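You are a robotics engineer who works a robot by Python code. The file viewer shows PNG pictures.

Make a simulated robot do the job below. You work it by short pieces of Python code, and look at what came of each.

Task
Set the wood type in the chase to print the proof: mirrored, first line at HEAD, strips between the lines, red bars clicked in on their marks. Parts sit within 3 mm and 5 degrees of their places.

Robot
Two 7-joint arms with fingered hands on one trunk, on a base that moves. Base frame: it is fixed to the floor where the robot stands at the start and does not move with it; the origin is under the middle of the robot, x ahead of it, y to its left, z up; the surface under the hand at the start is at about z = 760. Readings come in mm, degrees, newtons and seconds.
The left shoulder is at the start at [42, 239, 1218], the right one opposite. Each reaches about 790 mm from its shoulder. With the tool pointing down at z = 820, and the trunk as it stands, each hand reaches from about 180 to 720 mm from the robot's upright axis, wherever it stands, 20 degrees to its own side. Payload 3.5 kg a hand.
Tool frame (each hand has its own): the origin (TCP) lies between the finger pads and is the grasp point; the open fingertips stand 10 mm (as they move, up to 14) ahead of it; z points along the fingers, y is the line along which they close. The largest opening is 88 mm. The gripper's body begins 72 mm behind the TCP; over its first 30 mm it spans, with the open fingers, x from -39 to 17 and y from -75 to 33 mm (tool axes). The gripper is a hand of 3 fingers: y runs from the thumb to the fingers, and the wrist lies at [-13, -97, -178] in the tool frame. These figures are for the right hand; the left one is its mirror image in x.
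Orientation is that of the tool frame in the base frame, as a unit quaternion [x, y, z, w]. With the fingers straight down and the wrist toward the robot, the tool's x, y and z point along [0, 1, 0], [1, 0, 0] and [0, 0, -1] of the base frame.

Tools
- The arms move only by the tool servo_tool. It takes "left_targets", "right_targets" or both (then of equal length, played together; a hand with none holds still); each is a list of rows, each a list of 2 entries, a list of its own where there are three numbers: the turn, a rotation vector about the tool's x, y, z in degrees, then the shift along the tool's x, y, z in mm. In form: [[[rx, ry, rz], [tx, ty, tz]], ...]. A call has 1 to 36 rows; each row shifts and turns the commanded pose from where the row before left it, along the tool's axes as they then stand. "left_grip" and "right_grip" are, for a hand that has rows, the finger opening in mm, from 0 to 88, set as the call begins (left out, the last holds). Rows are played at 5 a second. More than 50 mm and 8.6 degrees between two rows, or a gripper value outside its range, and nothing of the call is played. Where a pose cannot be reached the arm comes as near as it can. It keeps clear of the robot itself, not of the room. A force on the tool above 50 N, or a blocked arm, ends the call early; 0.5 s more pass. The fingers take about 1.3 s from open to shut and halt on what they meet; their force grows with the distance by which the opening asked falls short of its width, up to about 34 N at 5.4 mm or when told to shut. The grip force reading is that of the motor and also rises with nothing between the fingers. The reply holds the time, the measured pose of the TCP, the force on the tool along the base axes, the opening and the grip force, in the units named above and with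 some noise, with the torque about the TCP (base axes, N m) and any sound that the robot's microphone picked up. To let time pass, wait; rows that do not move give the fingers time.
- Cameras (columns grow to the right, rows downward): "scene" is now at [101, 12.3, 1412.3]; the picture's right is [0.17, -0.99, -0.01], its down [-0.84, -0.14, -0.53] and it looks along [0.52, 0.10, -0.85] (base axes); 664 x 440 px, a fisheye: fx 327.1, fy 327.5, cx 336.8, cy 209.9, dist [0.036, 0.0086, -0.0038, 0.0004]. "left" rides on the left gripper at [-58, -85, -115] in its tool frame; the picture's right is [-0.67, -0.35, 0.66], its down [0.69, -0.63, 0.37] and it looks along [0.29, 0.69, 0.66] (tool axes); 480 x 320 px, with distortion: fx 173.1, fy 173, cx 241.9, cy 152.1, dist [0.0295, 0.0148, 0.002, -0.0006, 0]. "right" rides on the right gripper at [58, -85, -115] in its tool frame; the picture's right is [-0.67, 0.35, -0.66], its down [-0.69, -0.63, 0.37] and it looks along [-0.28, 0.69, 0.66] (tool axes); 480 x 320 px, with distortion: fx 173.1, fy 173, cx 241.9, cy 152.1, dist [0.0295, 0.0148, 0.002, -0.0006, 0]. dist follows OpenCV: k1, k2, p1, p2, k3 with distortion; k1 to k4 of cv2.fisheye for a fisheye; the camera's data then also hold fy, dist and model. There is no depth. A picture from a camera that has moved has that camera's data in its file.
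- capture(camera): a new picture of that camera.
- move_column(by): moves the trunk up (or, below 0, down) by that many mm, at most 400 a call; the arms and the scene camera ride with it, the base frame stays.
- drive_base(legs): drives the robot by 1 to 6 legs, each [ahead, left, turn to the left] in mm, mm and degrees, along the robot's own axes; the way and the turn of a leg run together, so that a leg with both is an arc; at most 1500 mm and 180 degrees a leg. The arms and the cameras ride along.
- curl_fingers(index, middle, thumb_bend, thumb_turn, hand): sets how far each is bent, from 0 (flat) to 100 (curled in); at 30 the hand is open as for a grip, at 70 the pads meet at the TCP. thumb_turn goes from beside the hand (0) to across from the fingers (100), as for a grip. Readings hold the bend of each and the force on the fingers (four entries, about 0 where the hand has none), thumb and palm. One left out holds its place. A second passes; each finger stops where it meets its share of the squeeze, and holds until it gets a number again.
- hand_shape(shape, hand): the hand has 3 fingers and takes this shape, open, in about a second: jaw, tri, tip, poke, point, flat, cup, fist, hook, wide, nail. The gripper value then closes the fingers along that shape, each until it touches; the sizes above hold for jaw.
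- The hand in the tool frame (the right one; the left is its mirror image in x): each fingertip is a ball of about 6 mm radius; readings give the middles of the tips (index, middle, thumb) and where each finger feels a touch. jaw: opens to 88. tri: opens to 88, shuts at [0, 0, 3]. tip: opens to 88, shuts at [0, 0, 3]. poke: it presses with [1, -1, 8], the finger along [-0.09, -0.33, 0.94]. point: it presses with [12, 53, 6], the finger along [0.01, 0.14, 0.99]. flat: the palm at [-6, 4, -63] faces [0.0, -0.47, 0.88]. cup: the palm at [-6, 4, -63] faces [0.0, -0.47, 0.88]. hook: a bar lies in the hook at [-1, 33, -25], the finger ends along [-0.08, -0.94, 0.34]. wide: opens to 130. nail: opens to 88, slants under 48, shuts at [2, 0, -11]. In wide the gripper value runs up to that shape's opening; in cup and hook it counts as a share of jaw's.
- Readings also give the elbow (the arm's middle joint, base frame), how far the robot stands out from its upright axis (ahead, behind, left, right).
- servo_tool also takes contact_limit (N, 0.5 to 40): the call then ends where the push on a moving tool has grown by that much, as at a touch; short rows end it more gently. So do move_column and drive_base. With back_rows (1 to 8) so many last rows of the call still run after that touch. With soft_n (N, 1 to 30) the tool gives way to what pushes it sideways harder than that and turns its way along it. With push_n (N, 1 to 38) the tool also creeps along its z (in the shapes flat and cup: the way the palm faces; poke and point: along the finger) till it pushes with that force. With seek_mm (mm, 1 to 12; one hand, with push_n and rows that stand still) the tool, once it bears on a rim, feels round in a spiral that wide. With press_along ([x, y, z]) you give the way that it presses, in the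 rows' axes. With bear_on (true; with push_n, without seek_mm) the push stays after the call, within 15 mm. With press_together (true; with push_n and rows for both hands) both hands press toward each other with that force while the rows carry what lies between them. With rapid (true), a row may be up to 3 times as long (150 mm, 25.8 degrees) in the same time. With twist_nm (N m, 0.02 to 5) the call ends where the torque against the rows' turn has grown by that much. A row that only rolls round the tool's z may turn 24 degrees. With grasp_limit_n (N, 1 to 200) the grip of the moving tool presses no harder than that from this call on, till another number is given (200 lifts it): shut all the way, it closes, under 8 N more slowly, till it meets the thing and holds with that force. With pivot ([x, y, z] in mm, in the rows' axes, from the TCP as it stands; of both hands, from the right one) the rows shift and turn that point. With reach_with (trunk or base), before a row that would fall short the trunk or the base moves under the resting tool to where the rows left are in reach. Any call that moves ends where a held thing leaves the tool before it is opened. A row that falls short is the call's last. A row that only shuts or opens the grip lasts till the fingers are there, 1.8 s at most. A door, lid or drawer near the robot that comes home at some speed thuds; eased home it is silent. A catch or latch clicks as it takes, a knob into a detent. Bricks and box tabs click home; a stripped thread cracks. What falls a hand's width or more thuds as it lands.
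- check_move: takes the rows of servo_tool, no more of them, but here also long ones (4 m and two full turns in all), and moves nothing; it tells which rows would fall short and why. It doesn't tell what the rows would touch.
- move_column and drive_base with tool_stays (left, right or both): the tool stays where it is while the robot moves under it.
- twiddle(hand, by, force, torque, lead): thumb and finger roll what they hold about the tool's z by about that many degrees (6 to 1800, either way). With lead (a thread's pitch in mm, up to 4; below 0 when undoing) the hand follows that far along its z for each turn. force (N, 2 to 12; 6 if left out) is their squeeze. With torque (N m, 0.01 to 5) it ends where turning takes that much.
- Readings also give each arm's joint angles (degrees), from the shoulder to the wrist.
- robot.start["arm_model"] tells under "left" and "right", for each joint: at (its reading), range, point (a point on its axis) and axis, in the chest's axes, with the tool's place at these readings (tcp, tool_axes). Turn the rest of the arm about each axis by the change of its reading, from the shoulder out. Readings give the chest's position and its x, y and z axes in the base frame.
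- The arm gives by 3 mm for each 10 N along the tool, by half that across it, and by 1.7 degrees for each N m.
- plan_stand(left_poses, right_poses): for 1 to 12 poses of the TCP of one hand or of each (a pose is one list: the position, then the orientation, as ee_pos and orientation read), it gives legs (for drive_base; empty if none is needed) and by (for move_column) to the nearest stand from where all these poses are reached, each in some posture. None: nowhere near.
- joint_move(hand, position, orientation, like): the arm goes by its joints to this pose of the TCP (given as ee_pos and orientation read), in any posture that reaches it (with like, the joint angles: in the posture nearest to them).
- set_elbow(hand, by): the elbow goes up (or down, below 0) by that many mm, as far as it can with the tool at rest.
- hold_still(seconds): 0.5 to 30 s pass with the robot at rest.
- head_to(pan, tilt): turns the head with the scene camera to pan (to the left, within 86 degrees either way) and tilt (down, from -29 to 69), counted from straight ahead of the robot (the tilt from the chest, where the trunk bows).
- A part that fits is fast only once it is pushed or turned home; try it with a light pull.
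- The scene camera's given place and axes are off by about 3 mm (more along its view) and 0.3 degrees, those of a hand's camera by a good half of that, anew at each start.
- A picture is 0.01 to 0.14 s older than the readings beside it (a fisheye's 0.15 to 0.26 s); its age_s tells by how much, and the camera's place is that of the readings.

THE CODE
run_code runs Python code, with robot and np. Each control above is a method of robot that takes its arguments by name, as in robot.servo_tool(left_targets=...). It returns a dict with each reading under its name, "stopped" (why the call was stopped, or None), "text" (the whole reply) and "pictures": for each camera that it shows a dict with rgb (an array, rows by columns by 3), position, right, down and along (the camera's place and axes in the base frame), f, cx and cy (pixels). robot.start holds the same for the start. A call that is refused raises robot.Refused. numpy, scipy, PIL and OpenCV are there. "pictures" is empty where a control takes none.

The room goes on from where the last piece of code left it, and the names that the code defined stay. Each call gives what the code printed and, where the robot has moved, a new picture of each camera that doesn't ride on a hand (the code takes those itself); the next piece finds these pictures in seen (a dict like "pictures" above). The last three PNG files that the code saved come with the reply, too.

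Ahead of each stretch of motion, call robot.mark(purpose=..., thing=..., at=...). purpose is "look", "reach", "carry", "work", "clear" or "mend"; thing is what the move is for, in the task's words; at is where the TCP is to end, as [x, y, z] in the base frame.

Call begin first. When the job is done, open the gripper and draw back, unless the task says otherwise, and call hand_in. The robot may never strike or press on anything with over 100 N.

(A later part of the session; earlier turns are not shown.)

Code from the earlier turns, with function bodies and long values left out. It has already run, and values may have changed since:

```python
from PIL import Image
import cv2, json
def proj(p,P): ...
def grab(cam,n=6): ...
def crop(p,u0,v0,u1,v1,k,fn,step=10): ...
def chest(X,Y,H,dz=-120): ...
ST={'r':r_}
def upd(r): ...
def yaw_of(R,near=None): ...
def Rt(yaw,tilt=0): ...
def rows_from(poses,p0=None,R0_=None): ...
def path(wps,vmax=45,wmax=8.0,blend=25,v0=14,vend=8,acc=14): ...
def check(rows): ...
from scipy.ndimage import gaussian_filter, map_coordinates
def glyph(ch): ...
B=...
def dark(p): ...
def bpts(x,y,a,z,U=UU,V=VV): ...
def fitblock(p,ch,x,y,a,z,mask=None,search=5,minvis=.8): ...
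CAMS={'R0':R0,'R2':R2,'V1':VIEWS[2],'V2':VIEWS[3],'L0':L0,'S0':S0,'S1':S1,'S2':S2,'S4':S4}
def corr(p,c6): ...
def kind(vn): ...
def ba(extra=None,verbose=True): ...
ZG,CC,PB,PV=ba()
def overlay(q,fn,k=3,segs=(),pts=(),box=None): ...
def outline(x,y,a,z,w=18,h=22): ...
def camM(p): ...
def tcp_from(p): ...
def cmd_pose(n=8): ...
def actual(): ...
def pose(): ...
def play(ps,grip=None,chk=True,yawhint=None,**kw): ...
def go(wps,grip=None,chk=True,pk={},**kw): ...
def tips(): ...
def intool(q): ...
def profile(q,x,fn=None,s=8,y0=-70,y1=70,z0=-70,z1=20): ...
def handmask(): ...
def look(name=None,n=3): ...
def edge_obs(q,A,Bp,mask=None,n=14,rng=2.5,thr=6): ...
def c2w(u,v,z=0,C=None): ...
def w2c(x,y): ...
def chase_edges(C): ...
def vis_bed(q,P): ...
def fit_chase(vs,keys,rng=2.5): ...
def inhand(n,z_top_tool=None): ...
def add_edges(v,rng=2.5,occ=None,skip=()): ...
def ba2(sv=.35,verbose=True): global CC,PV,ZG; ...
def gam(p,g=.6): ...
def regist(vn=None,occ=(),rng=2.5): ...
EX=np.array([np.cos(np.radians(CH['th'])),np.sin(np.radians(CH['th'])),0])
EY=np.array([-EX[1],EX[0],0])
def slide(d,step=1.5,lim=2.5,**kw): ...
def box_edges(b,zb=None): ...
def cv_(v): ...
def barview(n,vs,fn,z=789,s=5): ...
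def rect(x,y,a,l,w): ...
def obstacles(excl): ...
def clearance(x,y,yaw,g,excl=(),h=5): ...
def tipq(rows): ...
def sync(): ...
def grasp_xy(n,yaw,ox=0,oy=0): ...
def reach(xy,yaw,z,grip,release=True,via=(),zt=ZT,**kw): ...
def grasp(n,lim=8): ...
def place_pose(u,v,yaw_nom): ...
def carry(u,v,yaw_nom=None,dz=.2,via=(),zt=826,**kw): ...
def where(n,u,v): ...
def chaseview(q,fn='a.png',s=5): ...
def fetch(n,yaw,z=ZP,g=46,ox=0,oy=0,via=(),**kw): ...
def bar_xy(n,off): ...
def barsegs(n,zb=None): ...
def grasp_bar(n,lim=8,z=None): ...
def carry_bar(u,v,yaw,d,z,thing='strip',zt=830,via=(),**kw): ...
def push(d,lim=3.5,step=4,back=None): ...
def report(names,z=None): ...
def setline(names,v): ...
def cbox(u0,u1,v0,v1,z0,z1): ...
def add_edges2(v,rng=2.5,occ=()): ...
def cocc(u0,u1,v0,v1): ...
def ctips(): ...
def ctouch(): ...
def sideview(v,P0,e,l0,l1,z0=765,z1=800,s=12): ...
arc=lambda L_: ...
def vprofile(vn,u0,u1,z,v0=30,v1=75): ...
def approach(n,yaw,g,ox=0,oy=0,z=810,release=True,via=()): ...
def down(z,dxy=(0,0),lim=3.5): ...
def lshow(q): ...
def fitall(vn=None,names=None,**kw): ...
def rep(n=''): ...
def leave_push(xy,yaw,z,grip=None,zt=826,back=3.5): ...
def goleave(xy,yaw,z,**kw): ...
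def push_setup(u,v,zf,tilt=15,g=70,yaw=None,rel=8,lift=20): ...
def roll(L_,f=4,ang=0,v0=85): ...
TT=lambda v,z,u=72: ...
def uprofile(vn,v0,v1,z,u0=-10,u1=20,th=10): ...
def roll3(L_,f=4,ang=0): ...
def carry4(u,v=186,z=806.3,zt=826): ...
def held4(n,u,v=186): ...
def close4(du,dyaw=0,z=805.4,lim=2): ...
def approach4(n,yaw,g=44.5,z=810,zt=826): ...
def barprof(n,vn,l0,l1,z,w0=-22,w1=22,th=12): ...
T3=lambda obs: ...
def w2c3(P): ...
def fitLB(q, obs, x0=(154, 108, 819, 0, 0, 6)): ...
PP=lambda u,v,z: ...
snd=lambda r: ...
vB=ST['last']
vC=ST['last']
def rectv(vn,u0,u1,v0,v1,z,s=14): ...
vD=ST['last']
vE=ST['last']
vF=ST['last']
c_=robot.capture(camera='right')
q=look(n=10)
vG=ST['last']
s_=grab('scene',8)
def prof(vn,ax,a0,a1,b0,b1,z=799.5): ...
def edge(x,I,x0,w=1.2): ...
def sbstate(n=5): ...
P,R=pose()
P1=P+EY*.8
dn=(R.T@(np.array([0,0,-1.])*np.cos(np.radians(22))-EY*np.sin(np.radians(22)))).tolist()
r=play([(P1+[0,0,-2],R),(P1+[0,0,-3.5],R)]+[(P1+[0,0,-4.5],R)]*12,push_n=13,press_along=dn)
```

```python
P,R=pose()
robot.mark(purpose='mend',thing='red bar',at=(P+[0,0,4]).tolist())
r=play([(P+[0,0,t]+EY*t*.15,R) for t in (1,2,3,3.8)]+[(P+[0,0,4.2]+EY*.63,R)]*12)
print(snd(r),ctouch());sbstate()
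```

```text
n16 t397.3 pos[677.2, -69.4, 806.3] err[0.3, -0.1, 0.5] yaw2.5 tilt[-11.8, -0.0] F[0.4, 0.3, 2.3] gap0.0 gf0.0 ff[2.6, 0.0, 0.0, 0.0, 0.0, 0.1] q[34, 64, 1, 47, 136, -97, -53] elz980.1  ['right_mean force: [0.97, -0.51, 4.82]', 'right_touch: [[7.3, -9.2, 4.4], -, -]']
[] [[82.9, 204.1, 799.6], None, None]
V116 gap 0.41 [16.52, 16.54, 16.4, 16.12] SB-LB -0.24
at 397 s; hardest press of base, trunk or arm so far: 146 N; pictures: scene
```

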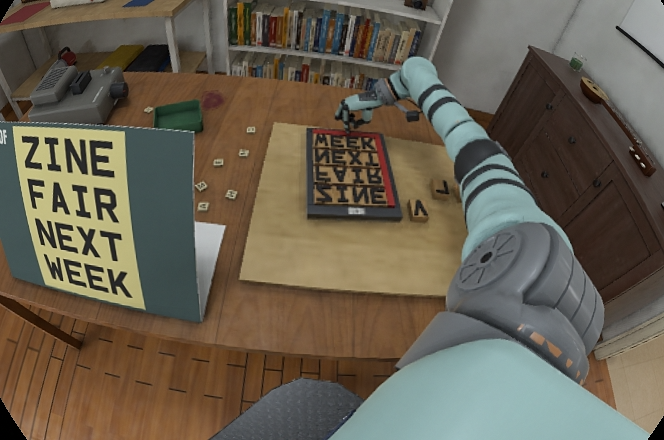

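```python
r=upd(robot.hold_still(seconds=5));rep(0);print(snd(r),ctips(),ctouch(),r['right_bend']);sbstate();crop(gam(cv_(ST['last'])),190,140,280,230,10,'r.png')
```

```text
n0 t402.3 pos[676.0, -69.7, 807.3] err[-0.8, -0.5, 1.6] yaw2.4 tilt[-11.8, -0.0] F[-1.7, 0.6, 3.3] gap0.0 gf0.0 ff[4.0, 0.0, 0.0, 0.0, 0.1, 0.0] q[34, 64, 0, 46, 136, -97, -53] elz982.5  ['right_mean force: [-1.29, 0.71, 3.15]', 'right_touch: [[6.4, -8.3, 5.1], -, -]']
[] [[84.4, 207.1, 805.9], [85.8, 219.5, 844.1], [84.9, 206.5, 838.7]] [[81.9, 205.0, 799.1], None, None] [75.0, 93.0, 100.0, 100.0]
V117 gap 0.43 [16.5, 16.51, 16.54, 16.2] SB-LB -0.21
at 402 s; hardest press of base, trunk or arm so far: 146 N; pictures: scene, r.png
```

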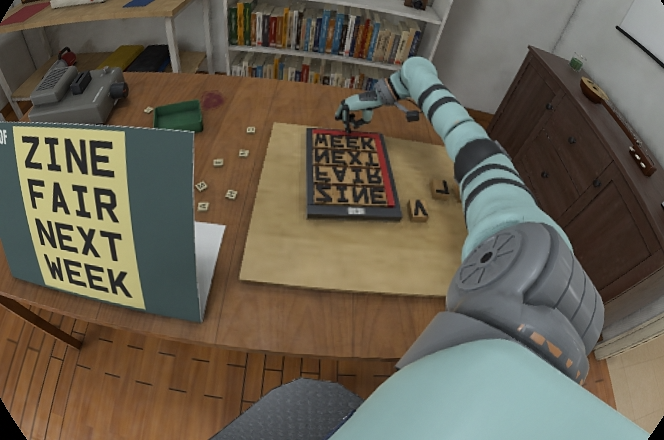

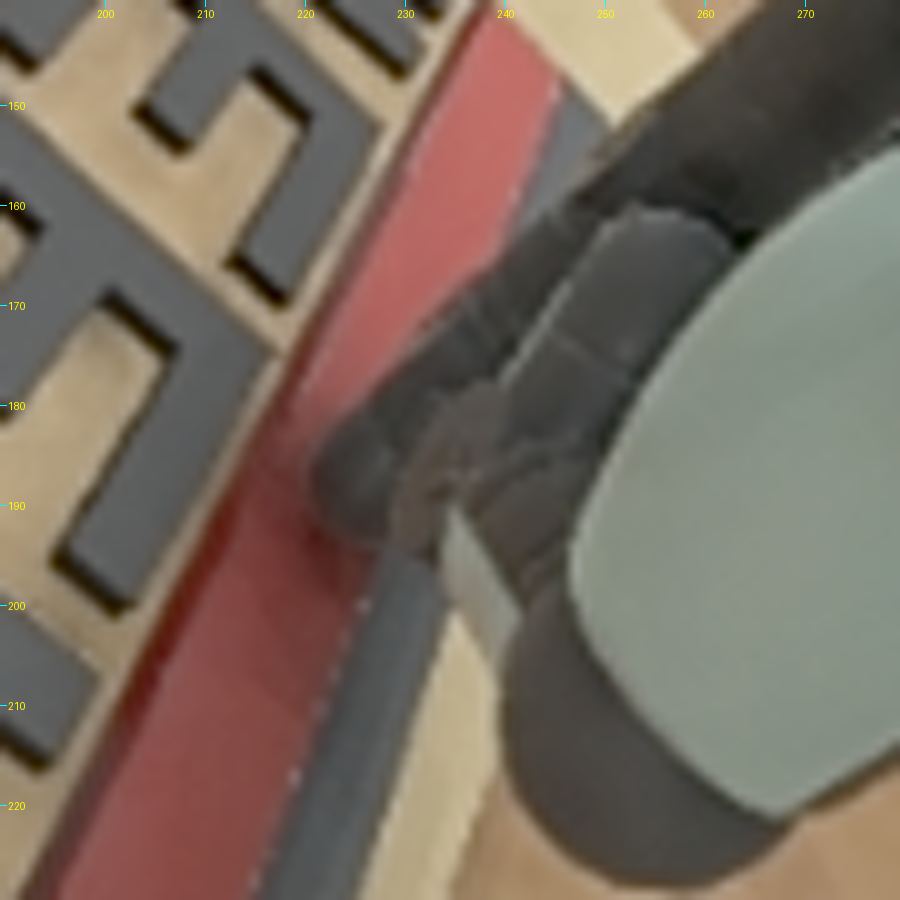

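```python
P,R=pose()
robot.mark(purpose='clear',thing='red bar',at=(P+[0,0,12]).tolist())
r=play([(P+[0,0,t],R) for t in (.6,1.2,1.8,2.5,3.3,4.3,5.5,7,9,12,12,12,12)])
print(snd(r),ctips(),ctouch());sbstate()
```

```text
n13 t405.0 pos[676.7, -69.3, 818.5] err[-0.1, -0.1, 0.8] yaw2.5 tilt[-11.8, -0.0] F[0.0, -0.3, 1.0] gap0.0 gf0.1 ff[0.0, 0.0, 0.0, 0.0, 0.0, 0.0] q[34, 66, 1, 48, 137, -98, -51] elz986.7  ['right_mean force: [-0.02, -0.04, -0.05]']
[] [[74.3, 208.5, 816.3], [85.8, 219.5, 856.1], [84.9, 206.5, 850.7]] []
V118 gap 0.42 [16.55, 16.49, 16.35, 16.55] SB-LB -0.22
at 405 s; hardest press of base, trunk or arm so far: 146 N; pictures: scene
```

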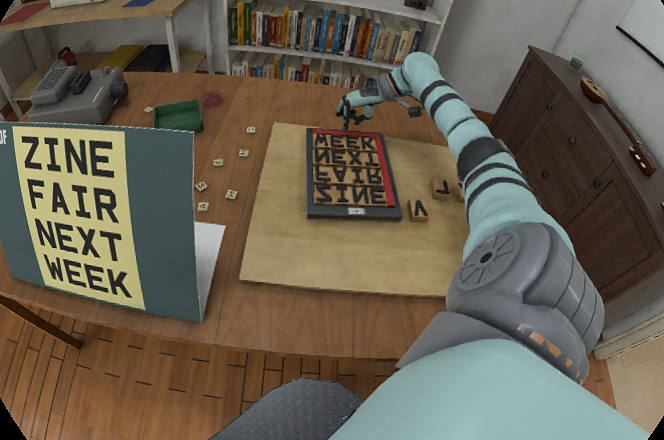

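```python
P,R=pose();E_=c2w(205,205,885)
robot.mark(purpose='clear',thing='red bar',at=E_.tolist())
r=go([(P[0],P[1],P[2]+18,2.3,-12),(*E_,2,0)],pk=dict(v0=12,vend=8,acc=12,blend=16));print(snd(r))
r=upd(robot.hand_shape(shape='jaw',hand='right'));print(r['right_finger_gap'],snd(r))
r=upd(robot.hold_still(seconds=2));print(r['right_finger_gap'],snd(r))
q=look(n=8);chaseview(q,'a.png',s=5)
for L_ in (['Z','I1','N1','E2'],['F','A','I2','R'],['N2','E1','X','T'],['W','E4','E3','K']): report(L_)
vn=ST['last'];print('wall',uprofile(vn,30,60,791.8,150,178),[(float(a),b) for a,b in vprofile(vn,162,170,791.8,-10,8)],[(float(a),b) for a,b in vprofile(vn,162,170,791.8,210,222)])
s_=grab('scene',6);Image.fromarray(s_['rgb'].astype(np.uint8)).resize((1328,880),Image.BICUBIC).save('s.png')
overlay(s_,'r.png',k=2,segs=[outline(*B[m],ZG-1) for m in ('P','V','L','Y')])
```

```text
n7 t407.0 pos[545.0, -69.0, 886.6] err[-1.5, -1.7, 1.6] yaw2.0 tilt[0.1, -0.2] F[0.3, 0.5, -0.1] gap0.0 gf0.1 ff[0.0, 0.1, 0.0, 0.1, 0.0, 0.0] q[27, 80, 4, 45, 145, -113, -47] elz1045.2  
[]
80.6 []
81.4 []
 Z[19.8 22.1]a1.4 I1[55.9 22.2]a0.0 N1[91.8 22. ]a-1.4 E2[127.6  22.4]a0.1
 F[20.1 73.9]a0.3 A[55.3 74. ]a-0.3 I2[91.7 74.1]a0.5 R[127.5  74.2]a-1.5
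 N2[ 19.8 125.6]a-1.8 E1[ 55.9 125.7]a-0.0 X[ 91.6 125.7]a0.1 T[127.4 125.9]a0.0
 W[ 19.6 177.7]a-0.6 E4[ 55.8 177.6]a-0.1 E3[ 92.  177.8]a-0.3 K[129.3 177.5]a-1.0
wall [(155.3, 48), (160.1, 39), (174.0, 24)] [(-0.4, 27)] [(214.8, 16), (216.6, 19)]
at 413 s; hardest press of base, trunk or arm so far: 146 N; pictures: scene, a.png, s.png, r.png
```

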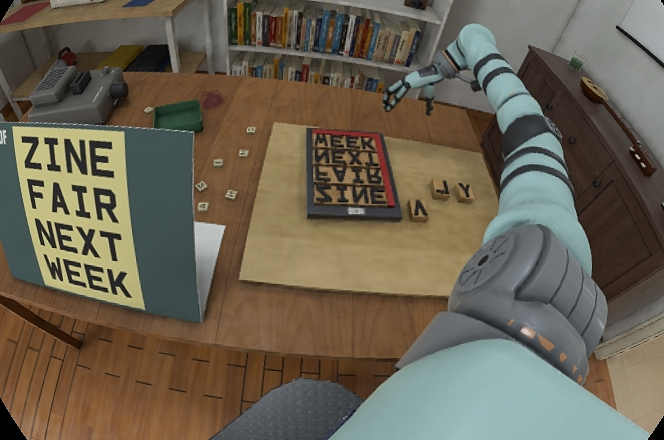

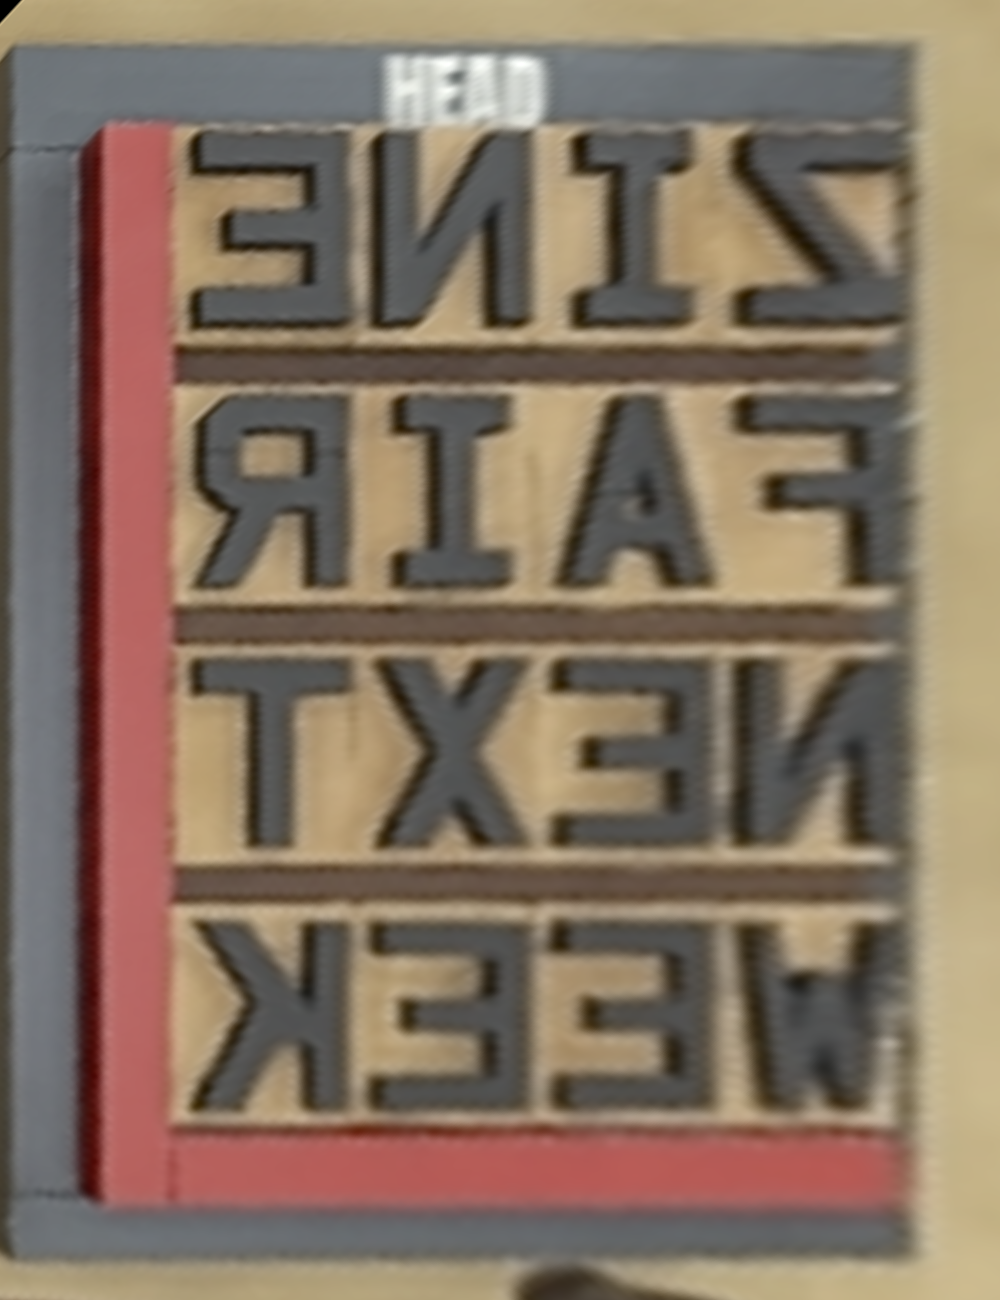

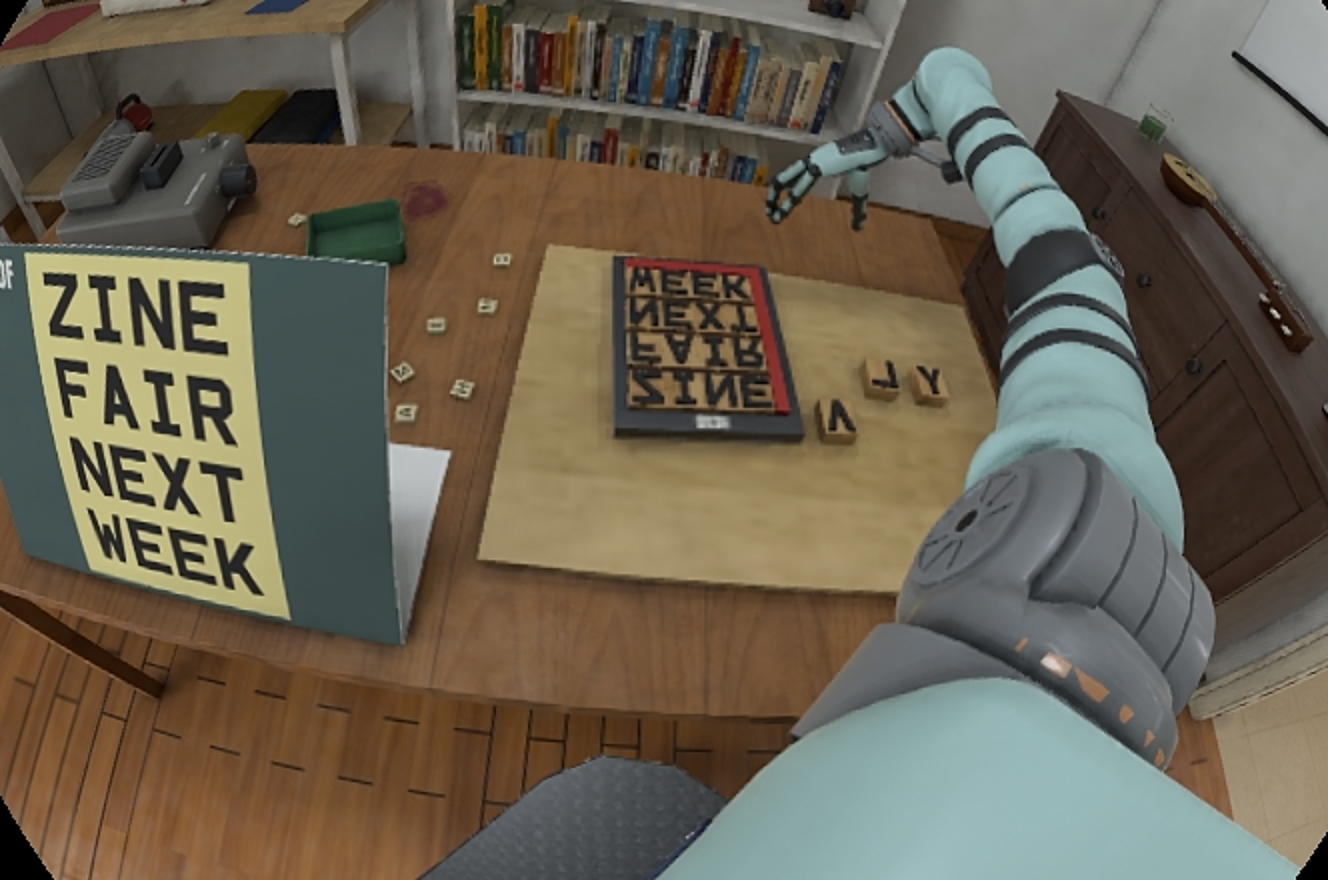

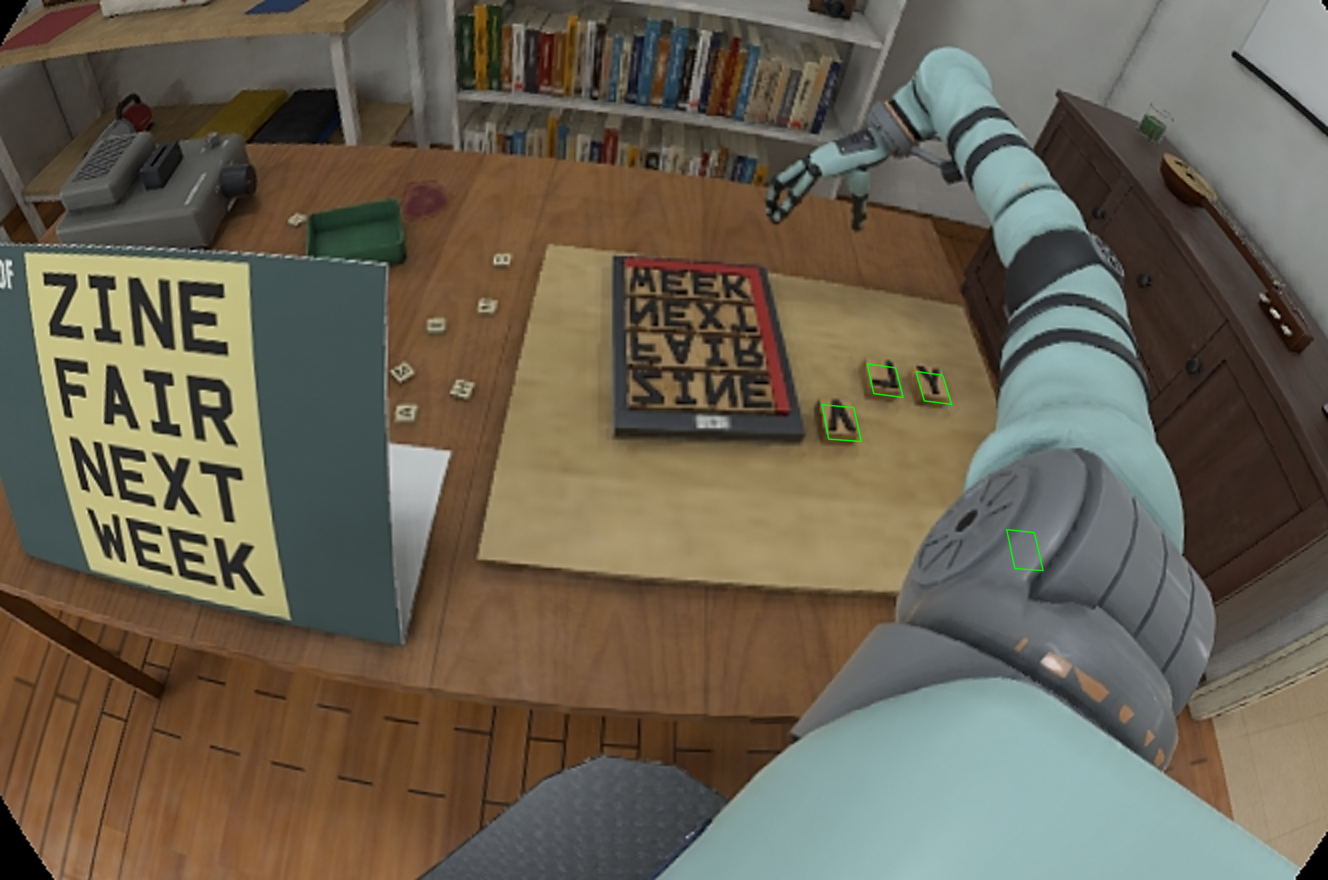

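Request:
hand_in()

```text
Handed in.
```

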